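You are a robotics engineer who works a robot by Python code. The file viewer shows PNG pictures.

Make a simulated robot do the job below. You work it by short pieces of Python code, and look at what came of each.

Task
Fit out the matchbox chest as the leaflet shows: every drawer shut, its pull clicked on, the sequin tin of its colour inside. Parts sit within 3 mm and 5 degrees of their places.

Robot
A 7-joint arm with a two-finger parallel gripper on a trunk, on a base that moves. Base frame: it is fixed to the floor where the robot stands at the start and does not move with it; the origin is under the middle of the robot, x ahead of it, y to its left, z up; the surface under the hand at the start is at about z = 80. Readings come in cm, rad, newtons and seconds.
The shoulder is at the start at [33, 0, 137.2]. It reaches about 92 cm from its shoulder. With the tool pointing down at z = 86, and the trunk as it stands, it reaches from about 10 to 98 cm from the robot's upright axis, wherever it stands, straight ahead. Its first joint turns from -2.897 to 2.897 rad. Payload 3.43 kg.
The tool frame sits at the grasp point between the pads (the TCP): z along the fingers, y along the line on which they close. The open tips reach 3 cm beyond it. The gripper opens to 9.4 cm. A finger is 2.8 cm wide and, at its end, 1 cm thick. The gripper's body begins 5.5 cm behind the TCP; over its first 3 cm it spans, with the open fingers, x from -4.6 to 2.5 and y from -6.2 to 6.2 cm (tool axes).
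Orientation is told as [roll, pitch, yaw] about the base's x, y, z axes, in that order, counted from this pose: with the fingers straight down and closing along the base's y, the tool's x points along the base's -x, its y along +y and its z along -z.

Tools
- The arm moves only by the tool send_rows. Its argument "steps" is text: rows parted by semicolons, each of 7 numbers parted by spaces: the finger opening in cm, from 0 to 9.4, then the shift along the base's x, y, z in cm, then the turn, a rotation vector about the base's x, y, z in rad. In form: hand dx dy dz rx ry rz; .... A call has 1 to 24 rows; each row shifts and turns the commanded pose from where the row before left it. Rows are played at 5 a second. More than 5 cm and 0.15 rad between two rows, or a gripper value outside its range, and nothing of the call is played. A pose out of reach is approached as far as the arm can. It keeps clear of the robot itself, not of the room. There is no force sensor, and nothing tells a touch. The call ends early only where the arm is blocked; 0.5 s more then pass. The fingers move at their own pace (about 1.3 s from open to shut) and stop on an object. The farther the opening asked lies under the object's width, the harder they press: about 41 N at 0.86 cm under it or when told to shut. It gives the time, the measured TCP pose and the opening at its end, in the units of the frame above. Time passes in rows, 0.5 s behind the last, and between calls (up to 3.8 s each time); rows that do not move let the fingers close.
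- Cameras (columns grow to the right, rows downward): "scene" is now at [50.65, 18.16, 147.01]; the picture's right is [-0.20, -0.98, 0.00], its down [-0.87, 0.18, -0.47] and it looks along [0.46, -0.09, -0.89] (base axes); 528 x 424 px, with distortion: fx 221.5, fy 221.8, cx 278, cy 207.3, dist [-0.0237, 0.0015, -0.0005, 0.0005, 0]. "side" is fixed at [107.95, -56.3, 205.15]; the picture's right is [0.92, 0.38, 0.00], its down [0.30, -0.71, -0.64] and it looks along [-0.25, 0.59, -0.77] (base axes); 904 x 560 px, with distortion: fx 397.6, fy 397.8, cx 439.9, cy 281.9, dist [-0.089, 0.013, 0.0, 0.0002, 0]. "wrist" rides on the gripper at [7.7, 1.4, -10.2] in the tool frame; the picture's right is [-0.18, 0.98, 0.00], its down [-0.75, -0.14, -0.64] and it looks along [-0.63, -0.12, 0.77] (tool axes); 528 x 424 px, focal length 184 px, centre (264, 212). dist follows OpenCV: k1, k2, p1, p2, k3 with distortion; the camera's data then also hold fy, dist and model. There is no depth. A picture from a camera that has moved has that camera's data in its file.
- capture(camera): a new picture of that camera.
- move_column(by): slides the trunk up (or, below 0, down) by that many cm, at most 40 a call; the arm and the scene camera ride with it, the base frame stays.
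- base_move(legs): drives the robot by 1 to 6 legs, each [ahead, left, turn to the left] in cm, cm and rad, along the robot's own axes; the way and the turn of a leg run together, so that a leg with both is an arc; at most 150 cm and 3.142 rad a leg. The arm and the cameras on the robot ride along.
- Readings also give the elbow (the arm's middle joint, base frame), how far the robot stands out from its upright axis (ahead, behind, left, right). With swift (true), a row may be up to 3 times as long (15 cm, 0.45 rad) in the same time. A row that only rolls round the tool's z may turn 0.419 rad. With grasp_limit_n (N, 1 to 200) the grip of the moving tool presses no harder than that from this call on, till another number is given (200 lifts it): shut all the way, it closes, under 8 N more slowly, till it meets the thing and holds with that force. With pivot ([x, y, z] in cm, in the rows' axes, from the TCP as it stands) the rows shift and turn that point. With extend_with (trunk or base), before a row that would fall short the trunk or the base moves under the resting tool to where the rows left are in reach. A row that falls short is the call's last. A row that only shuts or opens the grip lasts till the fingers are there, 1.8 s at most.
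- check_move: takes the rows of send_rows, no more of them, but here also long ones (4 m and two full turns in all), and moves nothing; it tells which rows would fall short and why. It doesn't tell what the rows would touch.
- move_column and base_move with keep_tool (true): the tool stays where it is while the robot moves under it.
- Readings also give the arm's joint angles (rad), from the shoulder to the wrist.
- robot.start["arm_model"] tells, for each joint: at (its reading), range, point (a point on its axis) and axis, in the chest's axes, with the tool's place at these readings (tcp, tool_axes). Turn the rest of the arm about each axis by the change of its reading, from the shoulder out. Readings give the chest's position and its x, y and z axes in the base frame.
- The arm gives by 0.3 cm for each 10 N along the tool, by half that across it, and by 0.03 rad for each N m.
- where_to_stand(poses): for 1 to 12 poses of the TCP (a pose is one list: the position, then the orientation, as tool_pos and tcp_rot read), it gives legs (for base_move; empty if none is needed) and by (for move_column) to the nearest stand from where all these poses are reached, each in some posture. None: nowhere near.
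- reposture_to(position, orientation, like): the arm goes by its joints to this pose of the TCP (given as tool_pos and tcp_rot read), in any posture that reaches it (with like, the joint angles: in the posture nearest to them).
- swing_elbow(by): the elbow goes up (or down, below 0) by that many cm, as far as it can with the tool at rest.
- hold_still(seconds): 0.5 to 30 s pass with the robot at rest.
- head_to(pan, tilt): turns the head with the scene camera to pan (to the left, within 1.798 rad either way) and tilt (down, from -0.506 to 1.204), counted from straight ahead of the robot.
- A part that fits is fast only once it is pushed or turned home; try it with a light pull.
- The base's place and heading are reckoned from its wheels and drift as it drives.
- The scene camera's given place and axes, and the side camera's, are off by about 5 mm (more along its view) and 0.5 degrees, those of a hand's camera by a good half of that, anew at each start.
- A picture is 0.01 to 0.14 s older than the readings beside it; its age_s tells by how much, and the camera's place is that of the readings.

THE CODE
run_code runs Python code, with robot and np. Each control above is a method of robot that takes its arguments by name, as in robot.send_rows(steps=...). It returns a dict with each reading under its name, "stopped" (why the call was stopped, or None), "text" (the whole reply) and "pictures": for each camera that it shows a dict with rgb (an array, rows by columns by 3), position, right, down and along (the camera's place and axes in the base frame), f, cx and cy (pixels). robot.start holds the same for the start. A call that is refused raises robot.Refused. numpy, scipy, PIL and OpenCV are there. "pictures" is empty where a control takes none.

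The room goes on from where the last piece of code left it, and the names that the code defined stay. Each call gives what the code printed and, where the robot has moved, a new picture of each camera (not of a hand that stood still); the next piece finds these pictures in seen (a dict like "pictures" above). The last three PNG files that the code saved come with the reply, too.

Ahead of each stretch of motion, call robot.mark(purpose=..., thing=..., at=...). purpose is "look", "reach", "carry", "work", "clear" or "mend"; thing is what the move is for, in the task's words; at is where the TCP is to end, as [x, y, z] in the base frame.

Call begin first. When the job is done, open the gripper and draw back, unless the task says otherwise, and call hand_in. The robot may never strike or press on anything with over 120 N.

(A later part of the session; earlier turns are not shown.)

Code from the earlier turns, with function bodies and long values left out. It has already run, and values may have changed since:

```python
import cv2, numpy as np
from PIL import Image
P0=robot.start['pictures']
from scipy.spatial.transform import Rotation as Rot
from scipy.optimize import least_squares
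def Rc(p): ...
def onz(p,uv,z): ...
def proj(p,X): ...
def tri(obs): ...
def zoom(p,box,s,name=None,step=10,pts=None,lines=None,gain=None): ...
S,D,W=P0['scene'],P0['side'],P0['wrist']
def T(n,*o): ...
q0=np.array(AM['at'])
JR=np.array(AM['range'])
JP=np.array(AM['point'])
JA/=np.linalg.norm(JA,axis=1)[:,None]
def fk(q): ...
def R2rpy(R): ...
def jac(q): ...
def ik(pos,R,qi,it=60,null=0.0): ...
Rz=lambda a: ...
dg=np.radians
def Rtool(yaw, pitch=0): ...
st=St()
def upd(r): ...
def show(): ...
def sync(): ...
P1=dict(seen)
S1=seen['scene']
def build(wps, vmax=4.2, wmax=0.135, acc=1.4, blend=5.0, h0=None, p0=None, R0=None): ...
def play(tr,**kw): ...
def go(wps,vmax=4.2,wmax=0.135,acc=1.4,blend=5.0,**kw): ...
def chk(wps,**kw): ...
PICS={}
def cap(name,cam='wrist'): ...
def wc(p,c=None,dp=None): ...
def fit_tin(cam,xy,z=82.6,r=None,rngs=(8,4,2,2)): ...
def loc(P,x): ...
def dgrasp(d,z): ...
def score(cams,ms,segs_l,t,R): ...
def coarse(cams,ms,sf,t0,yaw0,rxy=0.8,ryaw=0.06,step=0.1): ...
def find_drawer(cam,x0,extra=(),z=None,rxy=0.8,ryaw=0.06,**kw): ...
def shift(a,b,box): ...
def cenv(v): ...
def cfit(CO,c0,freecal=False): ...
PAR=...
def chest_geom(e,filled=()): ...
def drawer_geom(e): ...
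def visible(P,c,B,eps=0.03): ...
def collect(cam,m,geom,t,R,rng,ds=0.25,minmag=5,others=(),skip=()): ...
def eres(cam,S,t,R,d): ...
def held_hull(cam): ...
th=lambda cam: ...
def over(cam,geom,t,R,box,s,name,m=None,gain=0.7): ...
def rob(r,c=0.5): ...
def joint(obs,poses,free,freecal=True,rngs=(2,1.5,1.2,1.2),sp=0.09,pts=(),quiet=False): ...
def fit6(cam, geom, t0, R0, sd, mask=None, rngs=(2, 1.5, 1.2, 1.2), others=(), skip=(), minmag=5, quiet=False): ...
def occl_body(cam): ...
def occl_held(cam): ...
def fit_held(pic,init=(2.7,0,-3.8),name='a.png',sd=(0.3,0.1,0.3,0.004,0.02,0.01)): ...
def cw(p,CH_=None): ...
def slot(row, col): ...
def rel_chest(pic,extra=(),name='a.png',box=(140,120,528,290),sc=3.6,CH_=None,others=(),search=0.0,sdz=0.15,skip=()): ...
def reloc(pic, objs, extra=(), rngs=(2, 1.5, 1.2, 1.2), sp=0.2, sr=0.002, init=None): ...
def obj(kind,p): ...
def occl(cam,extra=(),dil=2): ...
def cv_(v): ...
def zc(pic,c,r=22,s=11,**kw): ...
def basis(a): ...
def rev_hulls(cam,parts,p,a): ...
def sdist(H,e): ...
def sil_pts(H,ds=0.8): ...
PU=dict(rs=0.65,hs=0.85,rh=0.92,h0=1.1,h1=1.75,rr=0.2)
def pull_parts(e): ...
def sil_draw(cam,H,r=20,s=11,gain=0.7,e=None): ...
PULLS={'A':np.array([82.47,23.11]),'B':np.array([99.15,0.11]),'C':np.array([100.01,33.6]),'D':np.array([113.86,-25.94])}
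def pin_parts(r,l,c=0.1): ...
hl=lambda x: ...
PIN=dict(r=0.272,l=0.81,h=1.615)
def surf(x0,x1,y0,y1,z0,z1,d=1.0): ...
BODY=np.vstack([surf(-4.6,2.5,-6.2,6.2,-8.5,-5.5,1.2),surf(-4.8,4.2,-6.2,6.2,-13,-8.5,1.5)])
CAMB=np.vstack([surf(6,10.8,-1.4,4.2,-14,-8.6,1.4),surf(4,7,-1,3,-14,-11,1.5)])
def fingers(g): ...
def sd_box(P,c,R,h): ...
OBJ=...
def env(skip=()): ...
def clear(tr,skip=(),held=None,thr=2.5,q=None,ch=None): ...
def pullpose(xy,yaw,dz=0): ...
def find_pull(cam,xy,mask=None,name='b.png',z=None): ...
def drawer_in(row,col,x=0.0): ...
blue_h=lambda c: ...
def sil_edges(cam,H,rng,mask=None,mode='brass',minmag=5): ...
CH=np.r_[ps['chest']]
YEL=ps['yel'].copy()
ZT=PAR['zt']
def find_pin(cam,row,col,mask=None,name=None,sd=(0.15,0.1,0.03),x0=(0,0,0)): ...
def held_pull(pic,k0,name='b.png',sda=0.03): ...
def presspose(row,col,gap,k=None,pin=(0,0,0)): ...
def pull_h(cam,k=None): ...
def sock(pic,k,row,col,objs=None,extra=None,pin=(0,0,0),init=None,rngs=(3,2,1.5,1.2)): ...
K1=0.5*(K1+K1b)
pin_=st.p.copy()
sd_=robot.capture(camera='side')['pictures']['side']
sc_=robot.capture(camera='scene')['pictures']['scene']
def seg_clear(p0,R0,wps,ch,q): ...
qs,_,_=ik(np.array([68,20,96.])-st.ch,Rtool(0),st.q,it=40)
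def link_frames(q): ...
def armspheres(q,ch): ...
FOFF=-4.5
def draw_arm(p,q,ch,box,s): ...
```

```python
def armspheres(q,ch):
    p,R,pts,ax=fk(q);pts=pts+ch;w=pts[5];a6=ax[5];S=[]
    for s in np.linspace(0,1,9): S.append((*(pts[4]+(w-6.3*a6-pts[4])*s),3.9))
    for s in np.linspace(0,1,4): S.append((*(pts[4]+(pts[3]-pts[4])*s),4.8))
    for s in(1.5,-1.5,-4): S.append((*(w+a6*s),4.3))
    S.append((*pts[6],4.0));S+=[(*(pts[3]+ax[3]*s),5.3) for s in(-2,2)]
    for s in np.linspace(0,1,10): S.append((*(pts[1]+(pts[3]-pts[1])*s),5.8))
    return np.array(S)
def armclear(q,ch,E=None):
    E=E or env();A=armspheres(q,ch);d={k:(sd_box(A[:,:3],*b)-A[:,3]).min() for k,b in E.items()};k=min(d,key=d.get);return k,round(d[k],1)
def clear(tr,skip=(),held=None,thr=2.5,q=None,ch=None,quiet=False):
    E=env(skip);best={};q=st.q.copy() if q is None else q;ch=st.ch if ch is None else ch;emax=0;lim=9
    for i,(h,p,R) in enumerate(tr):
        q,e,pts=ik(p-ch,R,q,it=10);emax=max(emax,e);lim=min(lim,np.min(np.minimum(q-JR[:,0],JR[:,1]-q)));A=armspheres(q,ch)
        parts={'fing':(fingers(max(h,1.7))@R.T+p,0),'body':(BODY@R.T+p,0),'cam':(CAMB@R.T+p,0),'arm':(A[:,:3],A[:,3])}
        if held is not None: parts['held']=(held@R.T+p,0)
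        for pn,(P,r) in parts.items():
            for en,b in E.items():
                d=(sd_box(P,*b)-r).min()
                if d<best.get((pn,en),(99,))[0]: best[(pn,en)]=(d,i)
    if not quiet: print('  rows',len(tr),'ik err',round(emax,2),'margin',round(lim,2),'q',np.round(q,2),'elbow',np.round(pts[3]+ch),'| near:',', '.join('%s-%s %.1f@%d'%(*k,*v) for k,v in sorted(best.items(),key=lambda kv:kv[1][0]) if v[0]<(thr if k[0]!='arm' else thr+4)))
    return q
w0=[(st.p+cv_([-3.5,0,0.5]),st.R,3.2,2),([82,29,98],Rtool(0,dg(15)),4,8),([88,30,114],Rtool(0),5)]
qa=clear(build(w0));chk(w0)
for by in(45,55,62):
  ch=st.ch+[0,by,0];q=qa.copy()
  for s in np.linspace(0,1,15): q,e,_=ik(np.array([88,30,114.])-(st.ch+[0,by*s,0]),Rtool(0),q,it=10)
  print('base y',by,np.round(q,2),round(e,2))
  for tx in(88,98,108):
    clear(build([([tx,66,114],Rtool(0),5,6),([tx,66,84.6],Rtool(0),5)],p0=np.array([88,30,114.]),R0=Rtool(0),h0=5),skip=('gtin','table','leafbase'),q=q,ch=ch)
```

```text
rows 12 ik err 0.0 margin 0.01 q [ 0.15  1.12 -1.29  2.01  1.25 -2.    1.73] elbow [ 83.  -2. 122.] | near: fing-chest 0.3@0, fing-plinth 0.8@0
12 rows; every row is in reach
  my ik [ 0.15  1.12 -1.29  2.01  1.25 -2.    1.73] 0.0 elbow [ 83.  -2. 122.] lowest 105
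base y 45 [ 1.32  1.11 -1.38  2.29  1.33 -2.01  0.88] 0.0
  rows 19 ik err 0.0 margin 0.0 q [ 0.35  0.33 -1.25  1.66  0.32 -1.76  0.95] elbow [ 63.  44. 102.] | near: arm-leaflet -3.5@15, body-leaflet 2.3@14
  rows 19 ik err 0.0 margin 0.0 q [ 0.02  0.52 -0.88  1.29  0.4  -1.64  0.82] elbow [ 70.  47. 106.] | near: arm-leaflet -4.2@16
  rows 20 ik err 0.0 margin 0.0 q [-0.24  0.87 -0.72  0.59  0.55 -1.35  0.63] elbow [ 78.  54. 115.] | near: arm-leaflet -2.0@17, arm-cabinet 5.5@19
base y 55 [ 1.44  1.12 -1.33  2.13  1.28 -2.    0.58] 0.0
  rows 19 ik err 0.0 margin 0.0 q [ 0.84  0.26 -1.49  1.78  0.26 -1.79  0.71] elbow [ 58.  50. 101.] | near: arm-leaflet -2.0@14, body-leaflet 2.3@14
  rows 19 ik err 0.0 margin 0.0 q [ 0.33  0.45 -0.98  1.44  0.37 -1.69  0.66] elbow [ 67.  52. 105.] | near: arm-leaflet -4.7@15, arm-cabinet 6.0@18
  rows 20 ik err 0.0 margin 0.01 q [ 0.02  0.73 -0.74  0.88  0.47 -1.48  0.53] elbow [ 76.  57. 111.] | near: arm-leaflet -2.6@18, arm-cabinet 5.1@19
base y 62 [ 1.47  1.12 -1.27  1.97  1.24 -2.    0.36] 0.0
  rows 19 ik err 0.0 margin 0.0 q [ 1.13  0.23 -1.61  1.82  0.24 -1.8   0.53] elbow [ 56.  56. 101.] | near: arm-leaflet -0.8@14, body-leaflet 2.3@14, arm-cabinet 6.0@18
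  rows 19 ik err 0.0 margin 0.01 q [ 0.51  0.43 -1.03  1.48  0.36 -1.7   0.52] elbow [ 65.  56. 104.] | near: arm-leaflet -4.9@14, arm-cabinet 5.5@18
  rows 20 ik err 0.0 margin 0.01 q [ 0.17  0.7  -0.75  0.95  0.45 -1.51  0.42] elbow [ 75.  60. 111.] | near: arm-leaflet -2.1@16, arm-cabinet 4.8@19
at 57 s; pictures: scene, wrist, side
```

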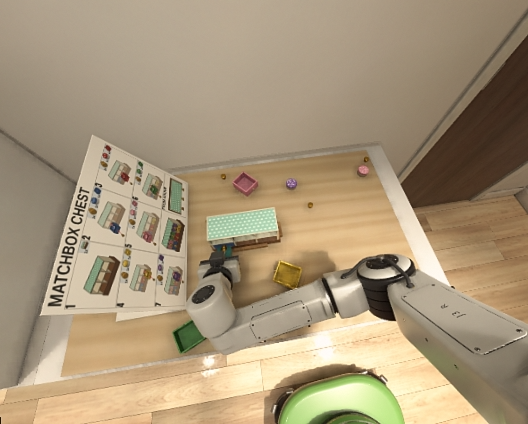

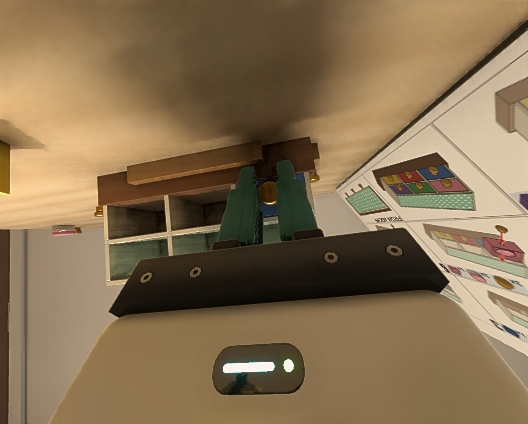

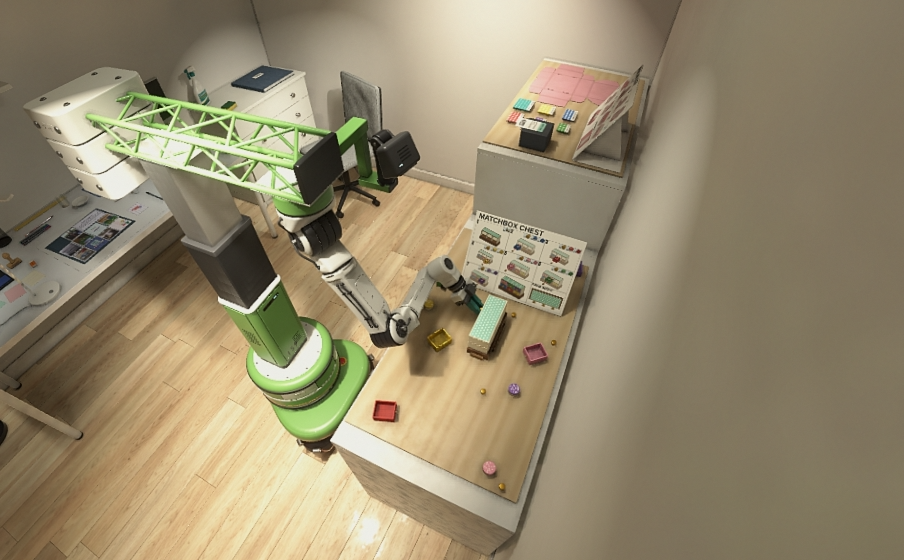

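```python
def manifold(p,R,ch,qi,step=0.12,n=45):
    q,e,_=ik(np.array(p)-ch,R,qi,it=60)
    if e>0.1: return []
    out=[q]
    for sg in(1,-1):
        qq=q.copy();prev=None;seq=[]
        for k in range(n):
            J=jac(qq)[2];nv=np.linalg.svd(J)[2][-1]
            if prev is None: nv=nv*np.sign(nv[2])*sg
            elif nv@prev<0: nv=-nv
            prev=nv;q2=qq+step*nv
            if (q2<JR[:,0]).any() or (q2>JR[:,1]).any(): break
            qq,e,_=ik(np.array(p)-ch,R,q2,it=5)
            if e>0.1: break
            seq.append(qq)
        out=seq[::-1]+out if sg==1 else out+seq
    return out
E=env(('gtin',))
for by in(50,60,68):
  for tx in(88,100,110):
    ch=np.array([49,by,137.]);M=manifold([tx,66,84.6],Rtool(0),ch,[0.3,0.5,-1,1.4,0.4,-1.7,0.6],step=0.3,n=20)
    print(by,tx,' '.join('%d,%d:%s%.0f'%(*(fk(q)[2][3]+ch)[1:],armclear(q,ch,E)[0][0],armclear(q,ch,E)[1]) for q in M))
```

```text
50 88 79,130:c-0 80,127:c-3 80,123:c-3 80,119:c-3 78,116:c-2 76,112:c0 73,108:c2 70,106:l3 66,103:l3 62,102:l3 60,101:l3 58,101:l3 56,100:l3 55,100:l3 54,100:l3 53,100:l3 52,100:l3 51,100:l3 50,100:l3 49,101:l2 47,101:l1 44,102:l-0 41,103:l-2 38,106:l-4 36,109:l-4 35,114:l-3 36,118:l-3 37,123:l-2 40,127:l-1 43,130:l-0
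50 100 72,128:c3 73,127:c2 73,124:c1 74,122:c0 74,120:c1 73,117:c1 72,114:c2 70,112:l4 68,110:l4 66,108:l4 64,107:l4 62,106:l3 59,105:l1 57,105:l-0 55,105:l-2 53,105:l-3 51,105:l-4 49,106:l-5 47,107:l-4 45,109:l-4 43,111:l-4 41,114:l-3 41,118:l-1 42,122:l-0 43,125:l1 46,129:l2 49,132:l4
50 110 57,125:l4 55,124:l4 54,123:l4 53,122:l4 52,120:l2 52,118:l2 53,117:l0 54,116:l-1 56,115:l-1 57,115:l-0 59,116:l1 60,117:l2 61,118:l4 61,120:l4 61,120:l4 61,119:l4 60,117:l3 59,116:l1 57,115:l0 56,115:l-1 54,116:l-1 53,117:l-0 52,118:l1 52,120:l2 52,121:l3 53,123:l4 55,124:l4 57,125:l4
60 88 83,130:c-2 85,127:c-4 87,123:c-6 87,119:c-8 86,115:c-8 84,111:c-6 81,108:c-3 78,105:c-0 74,103:c3 70,101:l3 67,100:l3 64,100:l3 63,100:l3 63,100:l3 62,100:l3 61,100:l3 61,100:l3 61,100:l3 60,100:l3 59,100:l3 59,100:l3 57,100:l3 55,100:l3 51,101:l3 47,103:l1 43,106:l-2 40,109:l-4 38,113:l-4 38,118:l-2 38,122:l-1 40,126:l-0 43,130:l0
60 100 77,129:c-0 79,127:c-2 80,124:c-4 80,121:c-4 80,118:c-5 80,116:c-5 78,113:c-4 77,110:c-2 74,108:c0 72,107:c2 70,105:l4 67,105:l4 65,104:l4 63,104:l4 61,104:l3 59,104:l2 57,104:l-0 55,105:l-2 52,106:l-4 50,107:l-5 47,110:l-3 45,113:l-3 44,116:l-2 44,120:l0 45,124:l1 47,128:l3 50,131:l4
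60 110 69,123:l4 69,122:c4 69,121:c3 69,120:c3 69,120:c3 69,119:c3 69,119:c4 69,118:c4 69,117:l4 68,116:l4 68,115:l4 67,114:l4 66,113:l4 64,113:l3 62,112:l2 61,112:l1 59,113:l-0 57,113:l-1 55,115:l-1 54,116:l-0 53,119:l2 53,121:l3 54,123:l4 56,125:l4 58,127:l4
68 88 86,130:c-2 88,127:c-5 90,123:c-7 91,119:c-10 90,115:c-11 89,111:c-10 87,107:c-7 83,105:c-5 80,102:c-1 76,101:c2 73,100:l3 71,100:l3 70,100:l3 69,100:l3 69,100:l3 68,100:l3 68,100:l3 67,100:l3 67,100:l3 67,100:l3 66,100:l3 65,100:l3 63,100:l3 59,101:l3 55,102:l3 50,105:l2 46,108:l-1 43,112:l-3 42,116:l-2 41,121:l-1 42,125:l0 44,129:l1
68 100 80,129:c-1 82,127:c-3 83,124:c-5 84,121:c-6 85,118:c-7 84,115:c-9 83,113:c-8 81,110:c-7 79,108:c-5 77,106:c-3 75,105:c-0 73,104:c2 71,104:l4 69,104:l4 67,103:l4 65,104:l4 63,104:l4 60,104:l2 58,105:l-1 55,107:l-3 52,109:l-5 49,112:l-3 48,116:l-1 47,120:l1 48,124:l2 49,128:l4 52,131:l4
68 110 73,123:c2 73,122:c1 73,121:c1 73,121:c0 73,120:c0 73,119:c0 73,118:c0 73,118:c1 73,117:c1 73,116:c1 72,115:c2 71,114:c3 70,113:l4 68,112:l4 67,112:l4 65,112:l3 63,112:l2 61,113:l1 59,114:l0 58,116:l1 57,118:l2 57,121:l4 57,123:l4 59,125:l4 61,127:l4
at 57 s; pictures: none, as the robot has not moved
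```

```python
def jpath(qa,qb,ch,n=20):
    tr=[];E=env();best={}
    for s in np.linspace(0,1,n):
        q=qa+(qb-qa)*s;p,R,_,_=fk(q);p=p+ch;A=armspheres(q,ch);tr.append(p)
        for pn,(P,r) in {'fing':(fingers(5)@R.T+p,0),'body':(BODY@R.T+p,0),'cam':(CAMB@R.T+p,0),'arm':(A[:,:3],A[:,3])}.items():
            for en,b in E.items(): best[(pn,en)]=min(best.get((pn,en),99),(sd_box(P,*b)-r).min())
    print('  joint path near:',[(k,round(v,1)) for k,v in sorted(best.items(),key=lambda kv:kv[1])[:5]]);print(np.round(np.array(tr)[::3],0).tolist())
def inplane(p,R,ch,dy=0):
    M=manifold(p,R,ch,[0.0,0.2,0.0,2.0,0.0,-1.8,0.0],step=0.08,n=15);return min(M,key=lambda q:abs(fk(q)[2][3][1]-dy)+0.3*abs(q[2]))
pst=np.array([76,1,90.5]);qst=inplane(pst,Rtool(0),st.ch);print(qst,fk(qst)[2][3]+st.ch)
w0=[(st.p+cv_([-3.5,0,0.3]),st.R,3.2,2),([79,27,93],Rtool(0,dg(25)),5)]
qa=clear(build(w0));jpath(qa,qst,st.ch)
for tx in(88,100,103):
    clear(build([([tx,65,90.5],Rtool(0),5,3),([tx,65,84.6],Rtool(0),5)],p0=np.array([68,65,90.5]),R0=Rtool(0),h0=5),skip=('table','leafbase'),q=qst,ch=np.array([41,64,137.]))
clear(build([(pst,Rtool(0),5)],p0=w0[1][0],R0=w0[1][1],h0=5),q=qa)
```

```text
Traceback (most recent call last):
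  File "code62", line 11, in <module>
    pst=np.array([76,1,90.5]);qst=inplane(pst,Rtool(0),st.ch);print(qst,fk(qst)[2][3]+st.ch)
                                  ~~~~~~~^^^^^^^^^^^^^^^^^^^^
  File "code62", line 10, in inplane
    M=manifold(p,R,ch,[0.0,0.2,0.0,2.0,0.0,-1.8,0.0],step=0.08,n=15);return min(M,key=lambda q:abs(fk(q)[2][3][1]-dy)+0.3*abs(q[2]))
                                                                            ~~~^^^^^^^^^^^^^^^^^^^^^^^^^^^^^^^^^^^^^^^^^^^^^^^^^^^^^
ValueError: min() iterable argument is empty
at 57 s; pictures: none, as the robot has not moved
```

```python
for x_,z_,pt in((76,90.5,0),(80,90.5,0),(84,90.5,0),(76,88,0),(76,90.5,20),(78,90,30),(90,90.5,0),(100,84.6,0)):
    q,e,pts=ik(np.array([x_,1,z_])-st.ch,Rtool(0,dg(pt)),[0.0,0.2,0.0,2.0,0.0,-1.8,0.0],it=80);print(x_,z_,pt,np.round(q,2),round(e,2),np.round(pts[3]+st.ch),np.round(pts[5]+st.ch))
```

```text
76 90.5 0 [-0.15 -0.23 -0.12  2.24 -0.03 -2.01  0.25] 0.43 [ 44.  -0. 100.] [ 76.   1. 111.]
80 90.5 0 [-0.11 -0.12 -0.12  2.14 -0.02 -2.01  0.23] 0.93 [ 48.   0. 100.] [ 80.   1. 111.]
84 90.5 0 [-0.12 -0.01 -0.1   2.04 -0.   -2.01  0.22] 0.72 [ 52.   1. 100.] [ 84.   1. 111.]
76 88 0 [-0.14 -0.25 -0.12  2.18 -0.03 -1.93  0.24] 0.0 [ 43.  -0. 100.] [ 76.   1. 109.]
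76 90.5 20 [-0.14 -0.45 -0.16  2.34 -0.16 -1.56  0.25] 0.0 [ 36.  -1. 102.] [ 69.   1. 110.]
78 90 30 [-0.13 -0.49 -0.17  2.3  -0.21 -1.3   0.26] 0.0 [ 35.  -1. 103.] [ 68.   1. 108.]
90 90.5 0 [-0.12  0.14 -0.08  1.85  0.01 -1.99  0.2 ] 0.0 [ 58.   1. 101.] [ 90.   1. 111.]
100 84.6 0 [-0.1   0.39 -0.08  1.33  0.03 -1.71  0.17] 0.0 [ 66.   2. 104.] [100.   1. 105.]
at 57 s; pictures: none, as the robot has not moved
```

```python
pst=np.array([76,1,90.5]);Rst=Rtool(0,dg(20));qst=inplane(pst,Rst,st.ch);print(qst,fk(qst)[2][3]+st.ch)
p0=st.p+cv_([-0.42,0,0.04]);R_=st.R.copy()
w0=[(p0+cv_([-3.0,0,0.2]),R_,3.2,2),([79.5,25,92],Rtool(0,dg(35)),5)]
tr=[(0,p0,R_),(3.2,p0,R_)]+build(w0,p0=p0,h0=3.2);qa=clear(tr);jpath(qa,qst,st.ch)
robot.mark(purpose='clear',thing='pull for the blue drawer',at=[79.5,25,92])
play(tr);cap('w28')
tp,Rr=reloc(PICS['w28'],[obj('c',CH)],None,rngs=(3,2,1.5,1.2));cam=wc(PICS['w28'])
def seat(cam,row,col,name='b.png',mask=None):
    y,z=slot(row,col);hl=lambda v:rev_hulls(cam,pull_parts(PU),cw([v[0],y+v[1],z+PIN['h']+v[2]]),-cv_([1,0,0]));x=np.zeros(3);m=occl(cam) if mask is None else mask
    for rng in(2.5,1.5,1.2):
        E=sil_edges(cam,hl(x),rng,m,'brass',4);s=least_squares(lambda v:np.r_[rob(sdist(hl(v),E),0.5)/0.5,v/[0.3,0.1,0.02]],x);x=s.x
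    print('  pull seat',(row,col),x,'n',len(E))
    if name: Image.fromarray(sil_draw(cam,hl(x),36,9)).save(name)
    return x
seat(cam,0,0)
over(cam,*obj('c',CH),(170,100,420,260),5,'a.png');
```

```text
[-0.083 -0.445 -0.199  2.34  -0.169 -1.562  0.22 ] [ 36.287  -0.469 102.137]
  rows 8 ik err 0.0 margin 0.27 q [ 0.65  0.54 -2.2   2.05 -0.18 -1.74  1.58] elbow [ 64.  -8. 104.] | near: fing-chest -0.2@0, fing-plinth 0.5@1
  joint path near: [(('fing', 'chest'), np.float64(4.3)), (('fing', 'yel'), np.float64(4.4)), (('fing', 'table'), np.float64(6.5)), (('fing', 'plinth'), np.float64(9.0)), (('cam', 'ytin'), np.float64(10.0))]
[[79.0, 25.0, 92.0], [81.0, 30.0, 98.0], [83.0, 30.0, 101.0], [84.0, 28.0, 101.0], [84.0, 22.0, 99.0], [82.0, 14.0, 95.0], [78.0, 5.0, 91.0]]
t 59.5 stop None tcp [79.41 25.24 92.05] rpy [-0.002, -0.614, 0.006] gap 5.26 err [-0.09  0.24  0.05] [-0.002 -0.003  0.005] 
  q [ 0.572  0.616 -2.201  2.063 -0.124 -1.756  1.681] elbow [67.38, -8.32, 105.85] chest [ 49.05  -0.14 137.15] base [15.93, 0.16, -0.004]
  reloc [-0.118 -0.078 -0.081] [-0.023  0.108  0.043] sd [0.021 0.024 0.018] [(703, 0.2)]
  tcp in chest [-10.063   1.941  11.308] rpy [ -0.19  -35.095   2.694]
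  pull seat (0, 0) [0.073 0.036 0.001] n 13
at 60 s; pictures: scene, wrist, side, b.png, a.png
```

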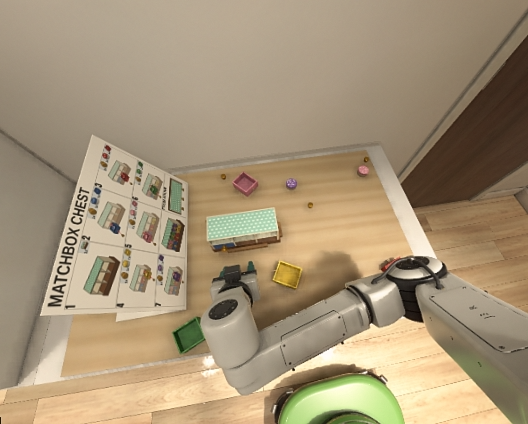

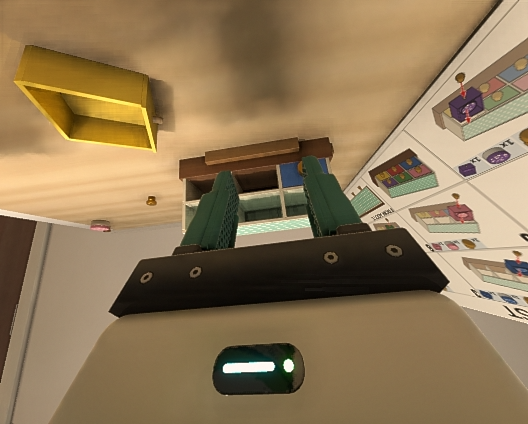

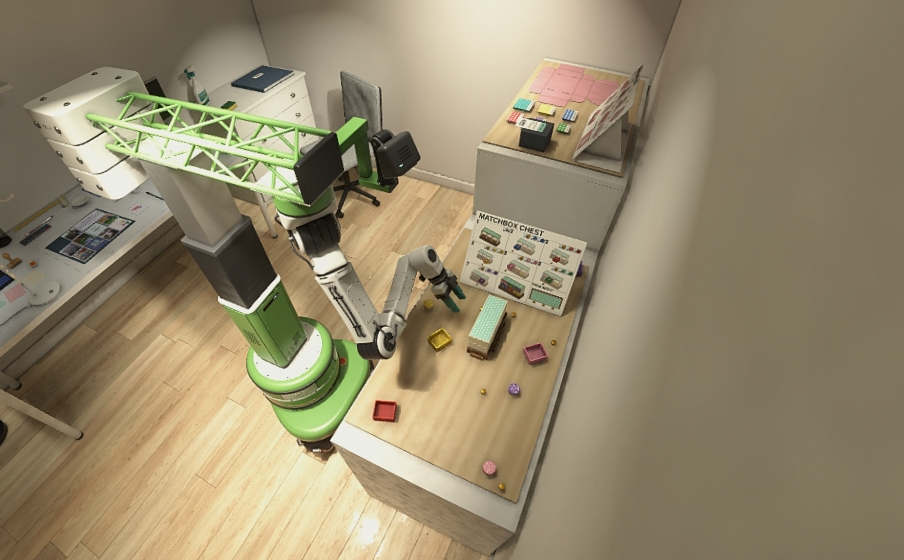

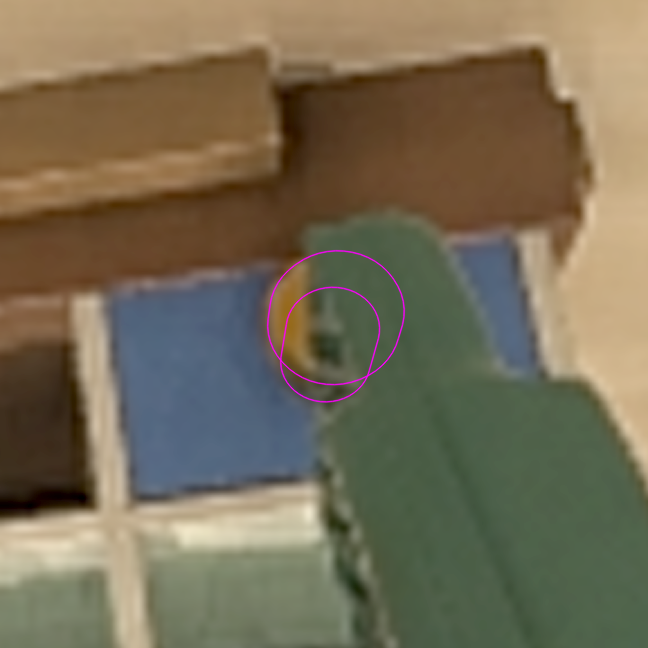

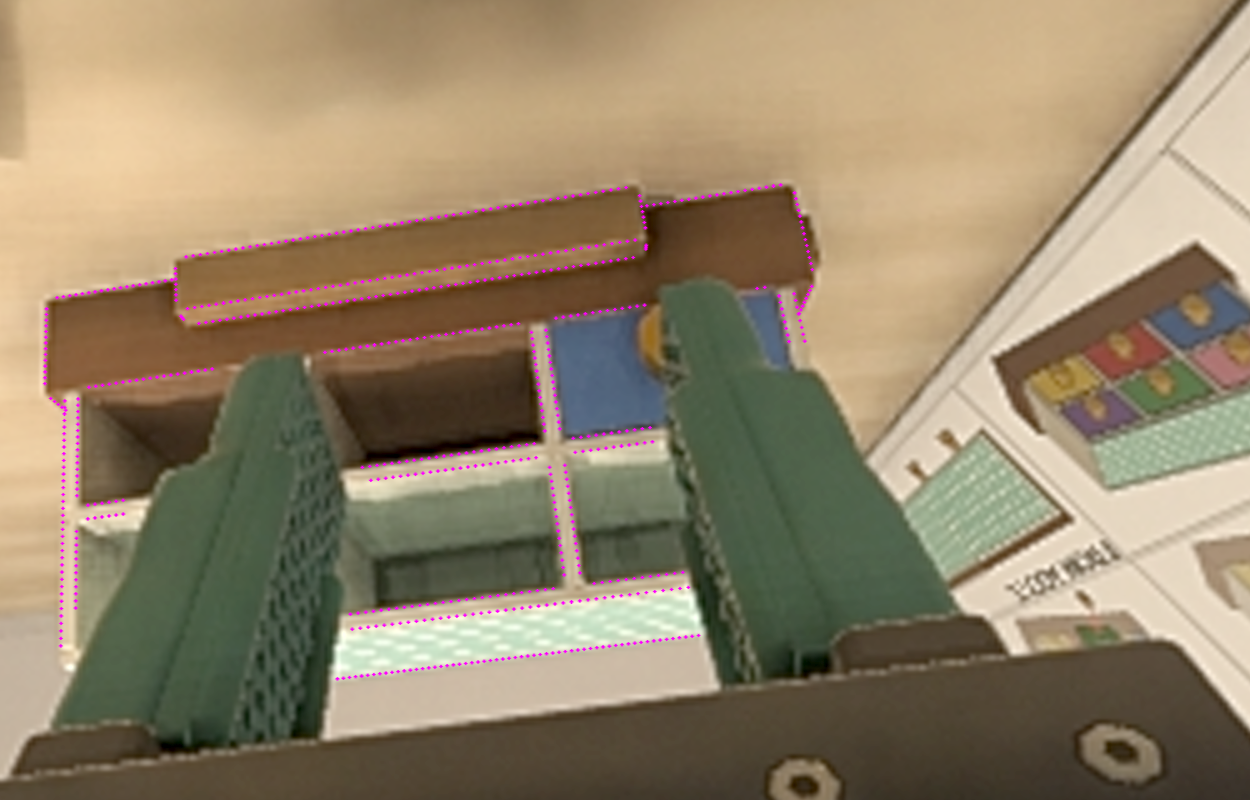

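```python
jpath(st.q,qst,st.ch)
robot.mark(purpose='reach',thing='red sequin tin',at=[65,65,90.5])
r=robot.reposture_to(position=list(map(float,pst)),orientation=list(map(float,R2rpy(Rst))),like=list(map(float,qst)))
upd(r);sync();show()
assert abs(st.r['elbow'][1])<6 and np.linalg.norm(st.mp-pst)<1
cap('w29')
r=robot.base_move(legs=[[-11,64,0]]);upd(r);sync();show()
cap('w30');cap('s30','scene')
zoom(PICS['w30'],(130,60,400,260),5,'a.png',gain=0.7)
```

```text
joint path near: [(('fing', 'chest'), np.float64(4.4)), (('fing', 'yel'), np.float64(4.5)), (('fing', 'table'), np.float64(6.5)), (('fing', 'plinth'), np.float64(9.2)), (('cam', 'ytin'), np.float64(10.0))]
[[79.0, 25.0, 92.0], [81.0, 31.0, 98.0], [83.0, 32.0, 102.0], [84.0, 29.0, 102.0], [84.0, 23.0, 100.0], [82.0, 15.0, 96.0], [78.0, 5.0, 91.0]]
t 63.6 stop None tcp [76.01  0.97 90.55] rpy [-0.001, -0.348, 0.002] gap 4.97 err [0. 0. 0.] [0. 0. 0.] 
  q [-0.08  -0.447 -0.204  2.346 -0.173 -1.567  0.216] elbow [36.15, -0.52, 102.25] chest [ 49.04  -0.15 137.13] base [15.93, 0.16, -0.004]
t 68.3 stop None tcp [65.73 65.35 90.61] rpy [-0.003, -0.347, -0.011] gap 4.97 err [0. 0. 0.] [0. 0. 0.] 
  q [-0.079 -0.445 -0.206  2.344 -0.173 -1.567  0.216] elbow [25.82, 64.44, 102.14] chest [ 38.7   64.41 137.27] base [5.37, 65.15, -0.015]
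at 68 s; pictures: scene, wrist, side, a.png
```

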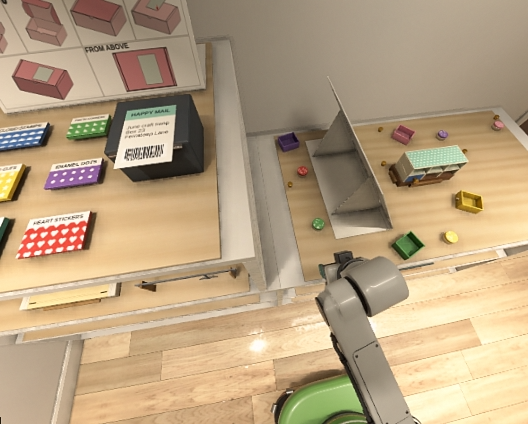

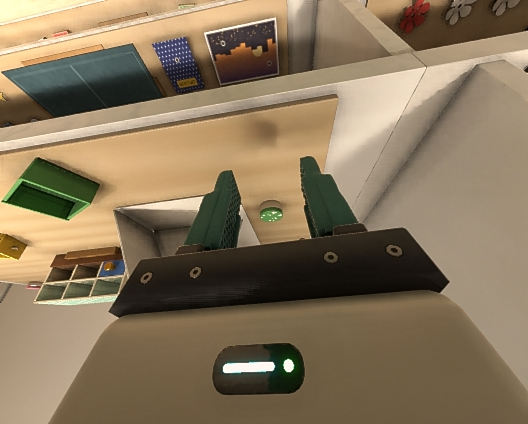

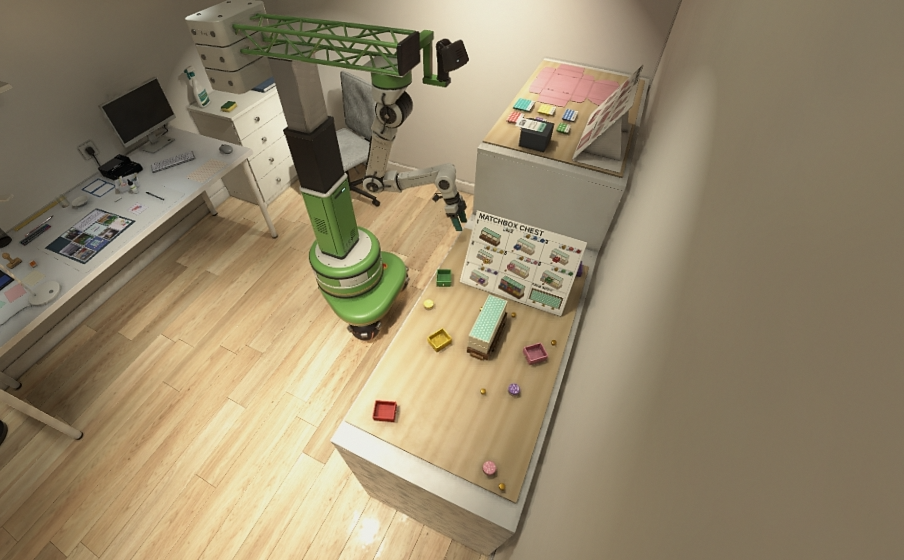

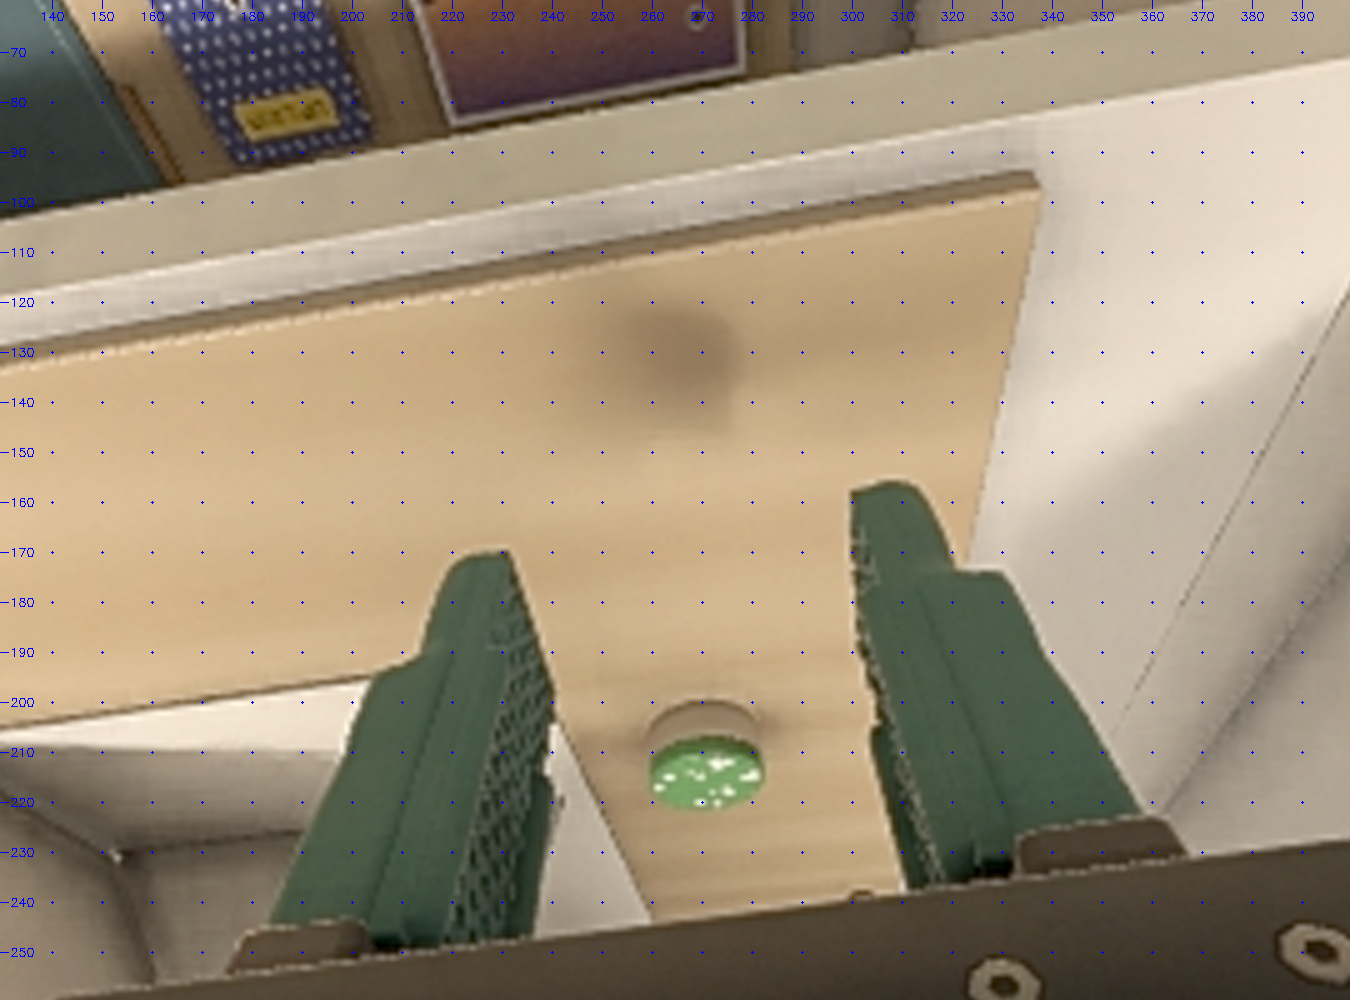

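```python
SC=np.zeros(6)
def scn(p,c=None):
    c=SC if c is None else c;R=Rc(p);u,_,vt=np.linalg.svd(R);R=u@vt;q=dict(p);q['position']=np.array(p['position'])+R.T@c[:3];R=Rot.from_rotvec(c[3:]).as_matrix()@R
    q['right'],q['down'],q['along']=R;q['cx']=p['cx']-0.5;q['cy']=p['cy']-0.5;q['cam']='scene';q.pop('tR',None);return q
def blob(cam,X,kind,r=9,name=None):
    u=proj(cam,X)[0];im=cam['rgb'].astype(float);x0,y0=int(u[0])-r,int(u[1])-r
    if x0<0 or y0<0 or x0+2*r+1>im.shape[1] or y0+2*r+1>im.shape[0]: return None
    c=im[y0:y0+2*r+1,x0:x0+2*r+1];ch=c/(c.sum(2,keepdims=True)+15);bg=np.median(np.vstack([ch[0],ch[-1],ch[:,0],ch[:,-1]]),0);d=np.linalg.norm(ch-bg,axis=2)
    if d.max()<0.06: return None
    m=(d>0.42*np.percentile(d,97)).astype(np.uint8);n,l,stt,cen=cv2.connectedComponentsWithStats(m);i=1+np.argmax(stt[1:,4]);h=cv2.convexHull(np.argwhere(l==i)[:,::-1].astype(np.int32));M=cv2.moments(h)
    if M['m00']<3: return None
    return np.array([x0+M['m10']/M['m00'],y0+M['m01']/M['m00']])
def topc(CH_): 
    hw=1.5*PAR['ws']+2*PAR['t'];z=PAR['z0']+2*PAR['hs']+2*PAR['t'];return [cw([x,y,z],CH_) for x,y in((0,-hw),(0,hw),(PAR['D'],-hw),(PAR['D'],hw))]
zoom(S1,(195,195,295,260),12,'a.png',step=5)
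zoom(PICS['s30'],(370,105,510,225),10,'b.png',step=10)
zoom(PICS['s30'],(265,70,400,245),7,'c.png',step=10)
```

```text
at 68 s; pictures: a.png, b.png, c.png
```

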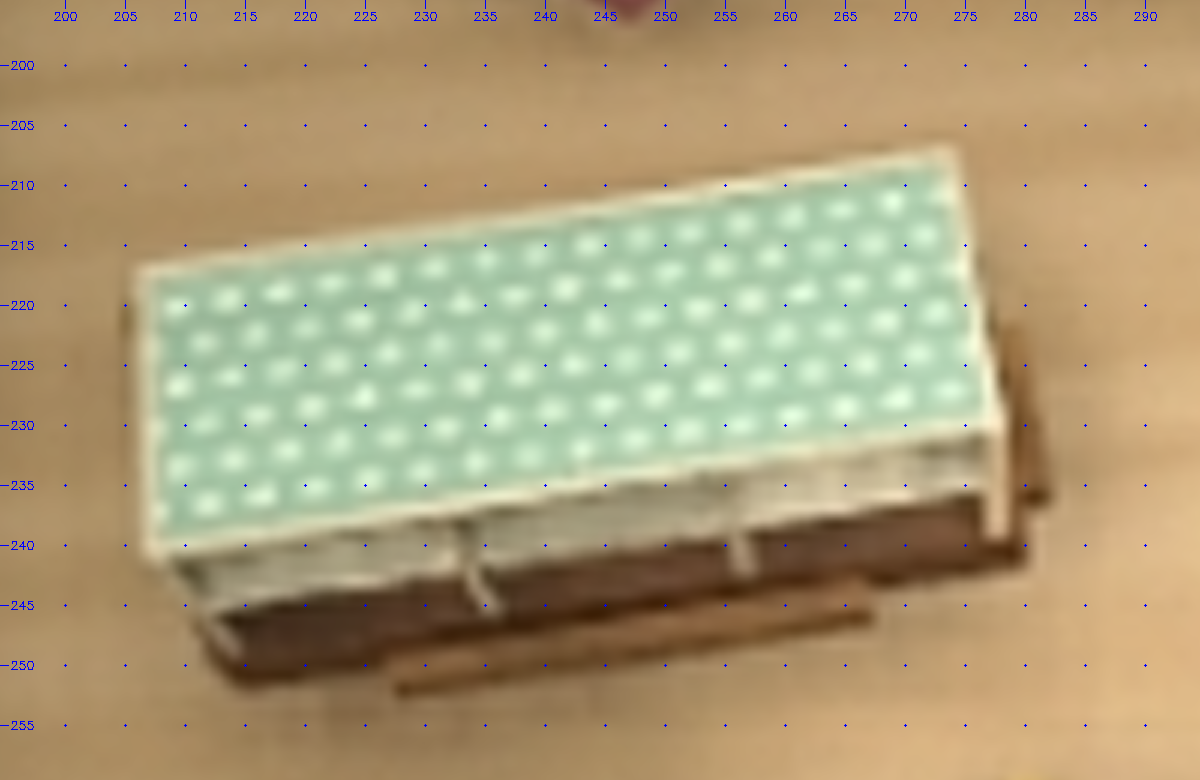

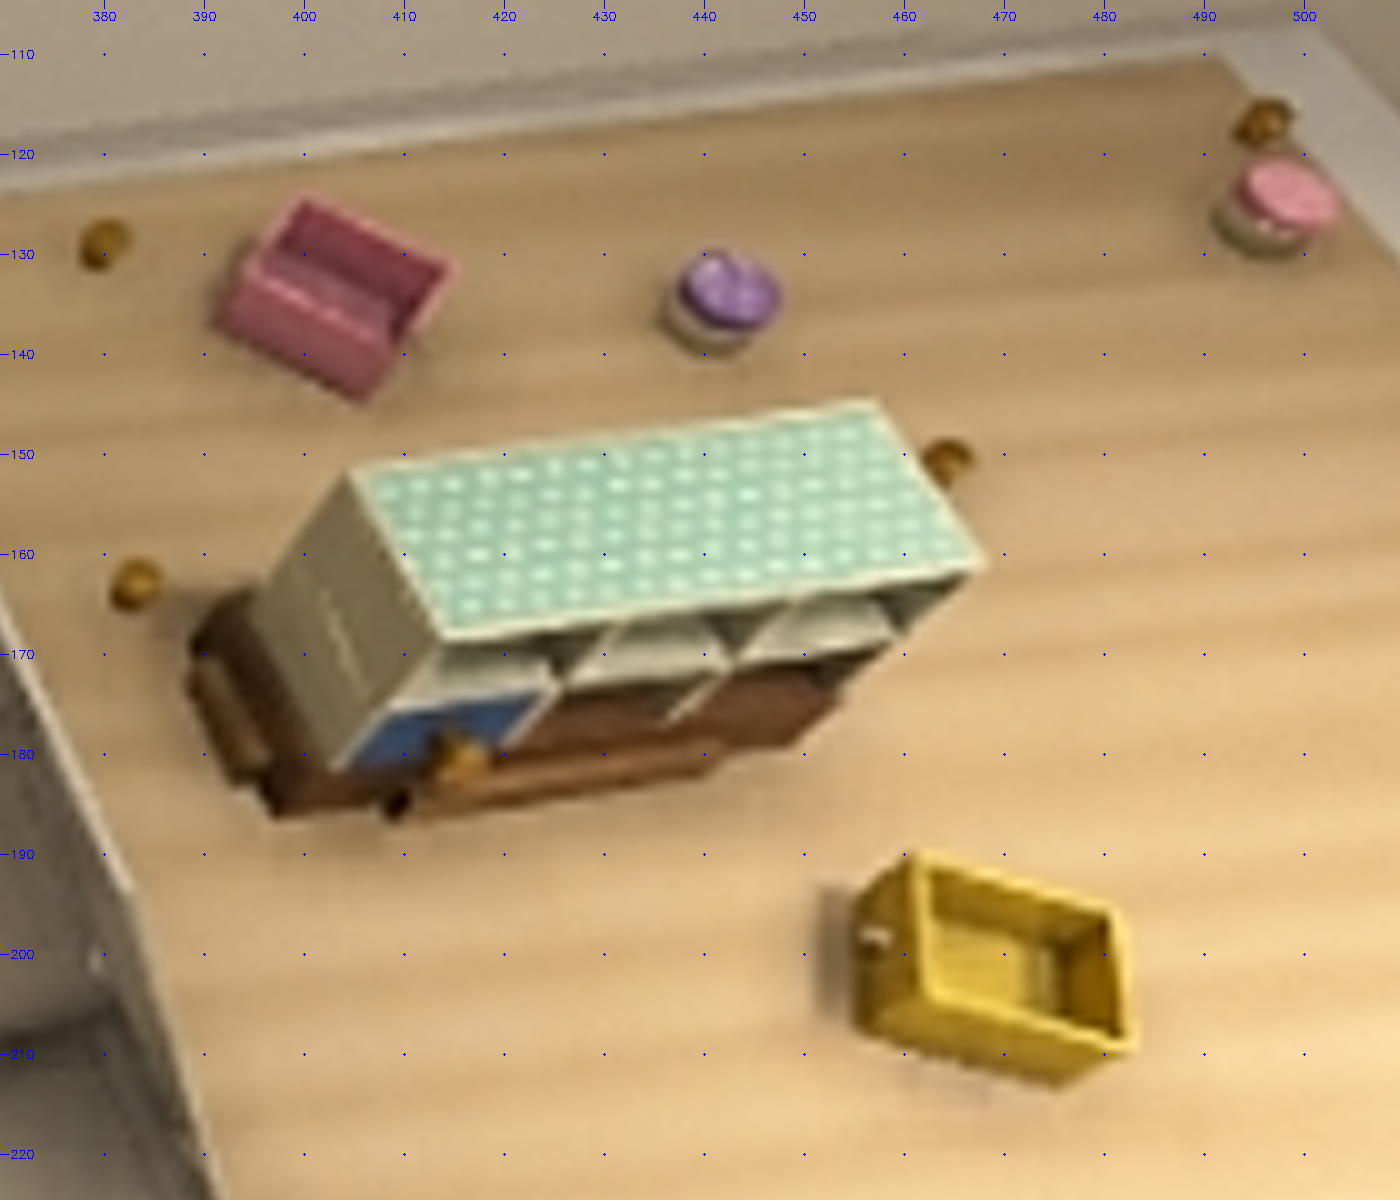

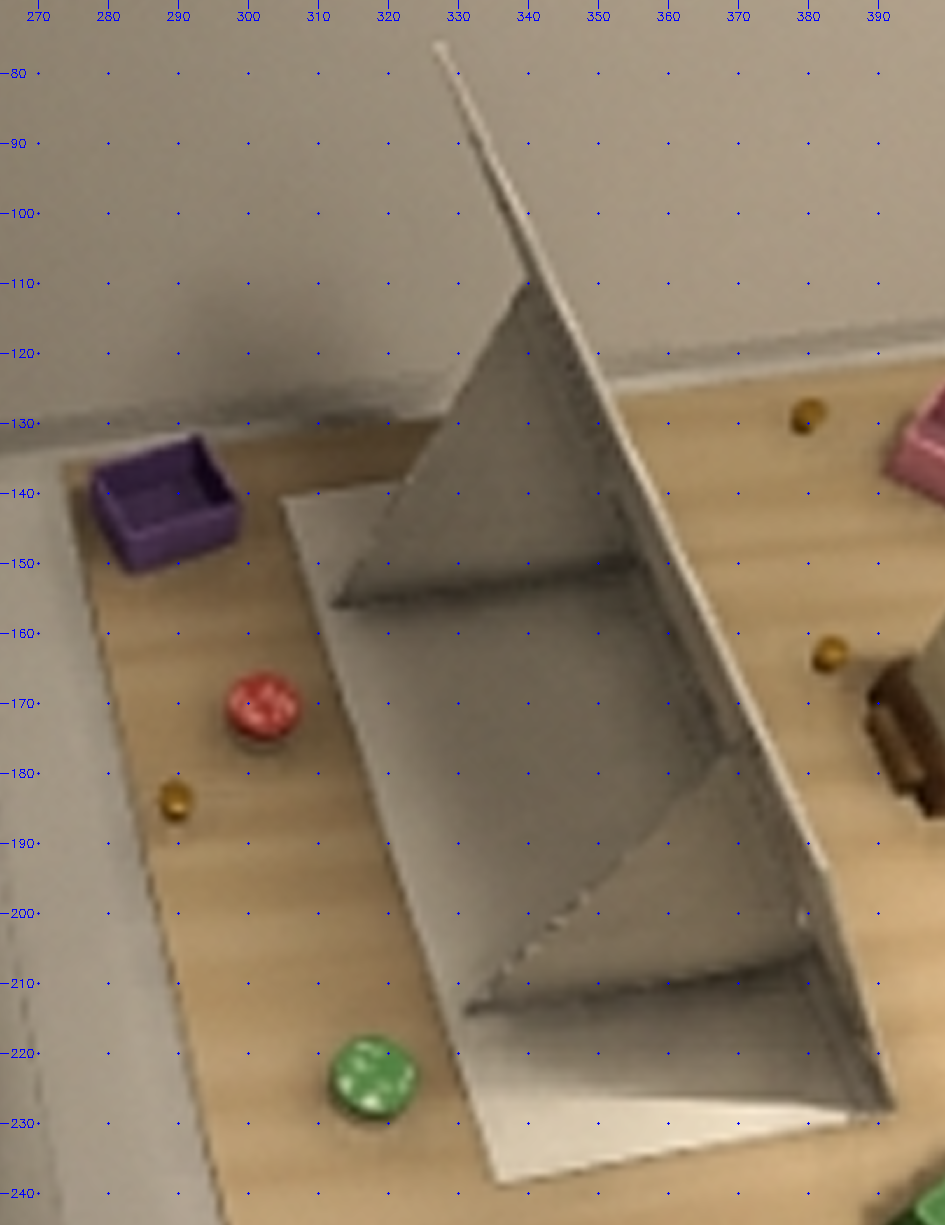

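```python
TZ=ZT+2.25
ktin=fit_tin(wc(PICS['w6']),onz(wc(PICS['w6']),(82,119),TZ)[:2],z=TZ,r=1.885)[0][:2];ytin=fit_tin(wc(PICS['w2']),onz(wc(PICS['w2']),(438,134.5),TZ)[:2],z=TZ,r=1.885)[0][:2]
print(ktin,ytin,fit_tin(wc(PICS['w2']),(68.35,13.24),z=TZ),fit_tin(wc(PICS['w3']),(68.35,13.24),z=TZ),fit_tin(wc(PICS['w4']),(68.35,13.24),z=TZ))
pz=ZT+1.0
X1=topc(CH)+[np.r_[PULLS[k],pz] for k in'ABD']+[np.r_[68.3,13.2,TZ],np.r_[ktin,TZ],np.r_[ytin,TZ]]
U1=[(278.2,230.3),(206.6,241.2),(274.3,206.5),(205.8,216.7),(249.2,268.3),(310,204.8),(366,158.8),(293.8,312.8),(363.2,169),(246,323.9)]
X2=topc(CH)+[np.r_[PULLS[k],pz] for k in'BCD']+[np.r_[ktin,TZ]];U2=[(468,160.9),(413.8,168.8),(457,144.6),(404.3,151.7),(464.3,150.4),(383.2,163),(496,116.8),(498.3,124)]
def mv(X,T_):
    X=np.array(X,float);c=np.array([90,25.,0]);return (X-c)@Rz(T_[2]).T+c+[T_[0],T_[1],0]
f=lambda v:np.r_[(proj(scn(S1,v[:6]),X1)-U1).ravel()/0.3,(proj(scn(PICS['s30'],v[:6]),mv(X2,v[6:]))-U2).ravel()/0.3,v[:3]/0.8,v[3:6]/0.009]
s=least_squares(f,np.zeros(9));print(s.x,np.round(s.fun*0.3,1));SC=s.x[:6];T_=s.x[6:]
def apply_T(T_):
    global CH,YEL
    m=lambda p:np.r_[mv(np.r_[p[:2],0],T_)[:2],p[2]+T_[2]] if len(p)>2 else mv(np.r_[p[:2],0],T_)[:2]
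    CH=m(CH);YEL=m(YEL)
    for k,(t,p) in OBJ.items(): OBJ[k]=(t,m(np.array(p,float)))
c1=scn(S1)
OBJ['ktin']=('t',ktin);OBJ['ytin']=('t',ytin);OBJ['ptin']=('t',onz(c1,(291,182.8),TZ)[:2]);OBJ['E']=('p',onz(c1,blob(c1,[116.9,27.6,pz],'p',6),pz)[:2])
for k in('red','green','pink'):
    x=find_drawer(c1,OBJ[k][1],rxy=1.2,ryaw=0.24,name=None);OBJ[k]=('d',x[:3])
apply_T(T_);c=scn(PICS['s30'])
OBJ['gtin']=('t',onz(c,(317.7,222.9),TZ)[:2]);OBJ['rtin']=('t',onz(c,(302.2,170),TZ)[:2]);OBJ['F']=('p',onz(c,(289.6,184),pz)[:2])
cs=np.array([onz(c,uv,ZT+3) for uv in[(277.3,138),(293.3,131.5),(298.8,142),(282.3,146.3)]]);print(cs,cs.mean(0))
for k,v in OBJ.items(): print(k,np.round(v[1][:2],2),np.round(np.degrees(v[1][2:]),1))
print('CH',CH)
L=lambda P:np.round(Rz(CH[2]).T@(P-cw([0,0,0])),1)
print('leaf base',[L(onz(c,uv,ZT+0.2)) for uv in[(304.8,140.8),(335.8,238.7),(392.5,228),(312,156),(331,214.5)]])
print('leaf top',L(tri([(c,(327,75.5)),(scn(S),(104,94.5))])[0]),L(tri([(c,(383,194)),(scn(S),(62.5,226.5))])[0]))
print('cabinet foot',[L(onz(c,uv,80)) for uv in[(262,200),(277,300),(265,138)]],'wall',L(onz(c,(300,130),80)))
zoom(c,(268,122,308,160),20,'a.png',gain=0.55,step=5)
```

```text
[108.609 -22.247] [68.358 25.661] (array([68.408, 13.12 ,  1.855]), np.float64(0.14640697751528875)) (array([68.312, 13.115,  1.86 ]), np.float64(0.12256698274763972)) (array([68.194, 13.116,  1.835]), np.float64(0.15963535643095045))
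[ 0.084 -0.267  0.224  0.001  0.002  0.003 -0.199 -1.374 -0.007] [-0.1 -0.4 -0.3 -0.3 -0.3  0.2  0.1 -0.1 -0.1  0.  -0.1  0.   0.  -0.1  0.   0.5  0.1  0.3  0.7 -0.2  0.2  0.2 -0.  -0.  -0.5  0.1 -0.2 -0.2 -0.6  0.5  0.7
 -0.1 -0.3 -0.3  0.6 -0.2  0.  -0.1  0.1  0.   0.1  0.1]
fit [ 72.35  -18.479   3.455  80.64    6.773   5.769   2.969] n 235 med 0.28 p80 0.68
  yaw deg 197.96
fit [68.515 40.265  1.94  80.64   6.773  5.769  2.969] n 240 med 0.35 p80 1.09
  yaw deg 111.15
fit [110.222  19.286   0.712  80.64    6.773   5.769   2.969] n 225 med 0.37 p80 0.65
  yaw deg 40.8
[[118.532  68.858  83.64 ]
 [120.568  61.972  83.64 ]
 [114.767  61.279  83.64 ]
 [113.997  67.915  83.64 ]] [116.966  65.006  83.64 ]
yel [78.05 11.41] [-121.4]
red [ 71.85 -19.73] [197.6]
green [68.42 39.04] [110.8]
pink [109.98  17.77] [40.4]
ytin [68.16 24.44] []
ptin [107.85   3.04] []
ktin [108.08 -23.75] []
gtin [81.36 63.94] []
B [98.78 -1.33] []
C [99.87 32.16] []
D [113.31 -27.48] []
E [116.47  25.96] []
rtin [102.26  63.28] []
F [98.21 68.85] []
CH [89.064 21.39  -0.049]
leaf base [array([26.6, 37.8,  0.2]), array([-15.1,  37.3,   0.2]), array([-14.7,  18.2,   0.2]), array([18.5, 36.8,  0.2]), array([-6.7, 36.5,  0.2])]
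leaf top [25.1 34.4 27.1] [-15.6  33.8  27.1]
cabinet foot [array([ 3. , 58.3, -0.6]), array([-29.6,  58.4,  -0.6]), array([31.5, 53.2, -0.6])] wall [33.6 38.1 -0.6]
at 68 s; pictures: a.png
```

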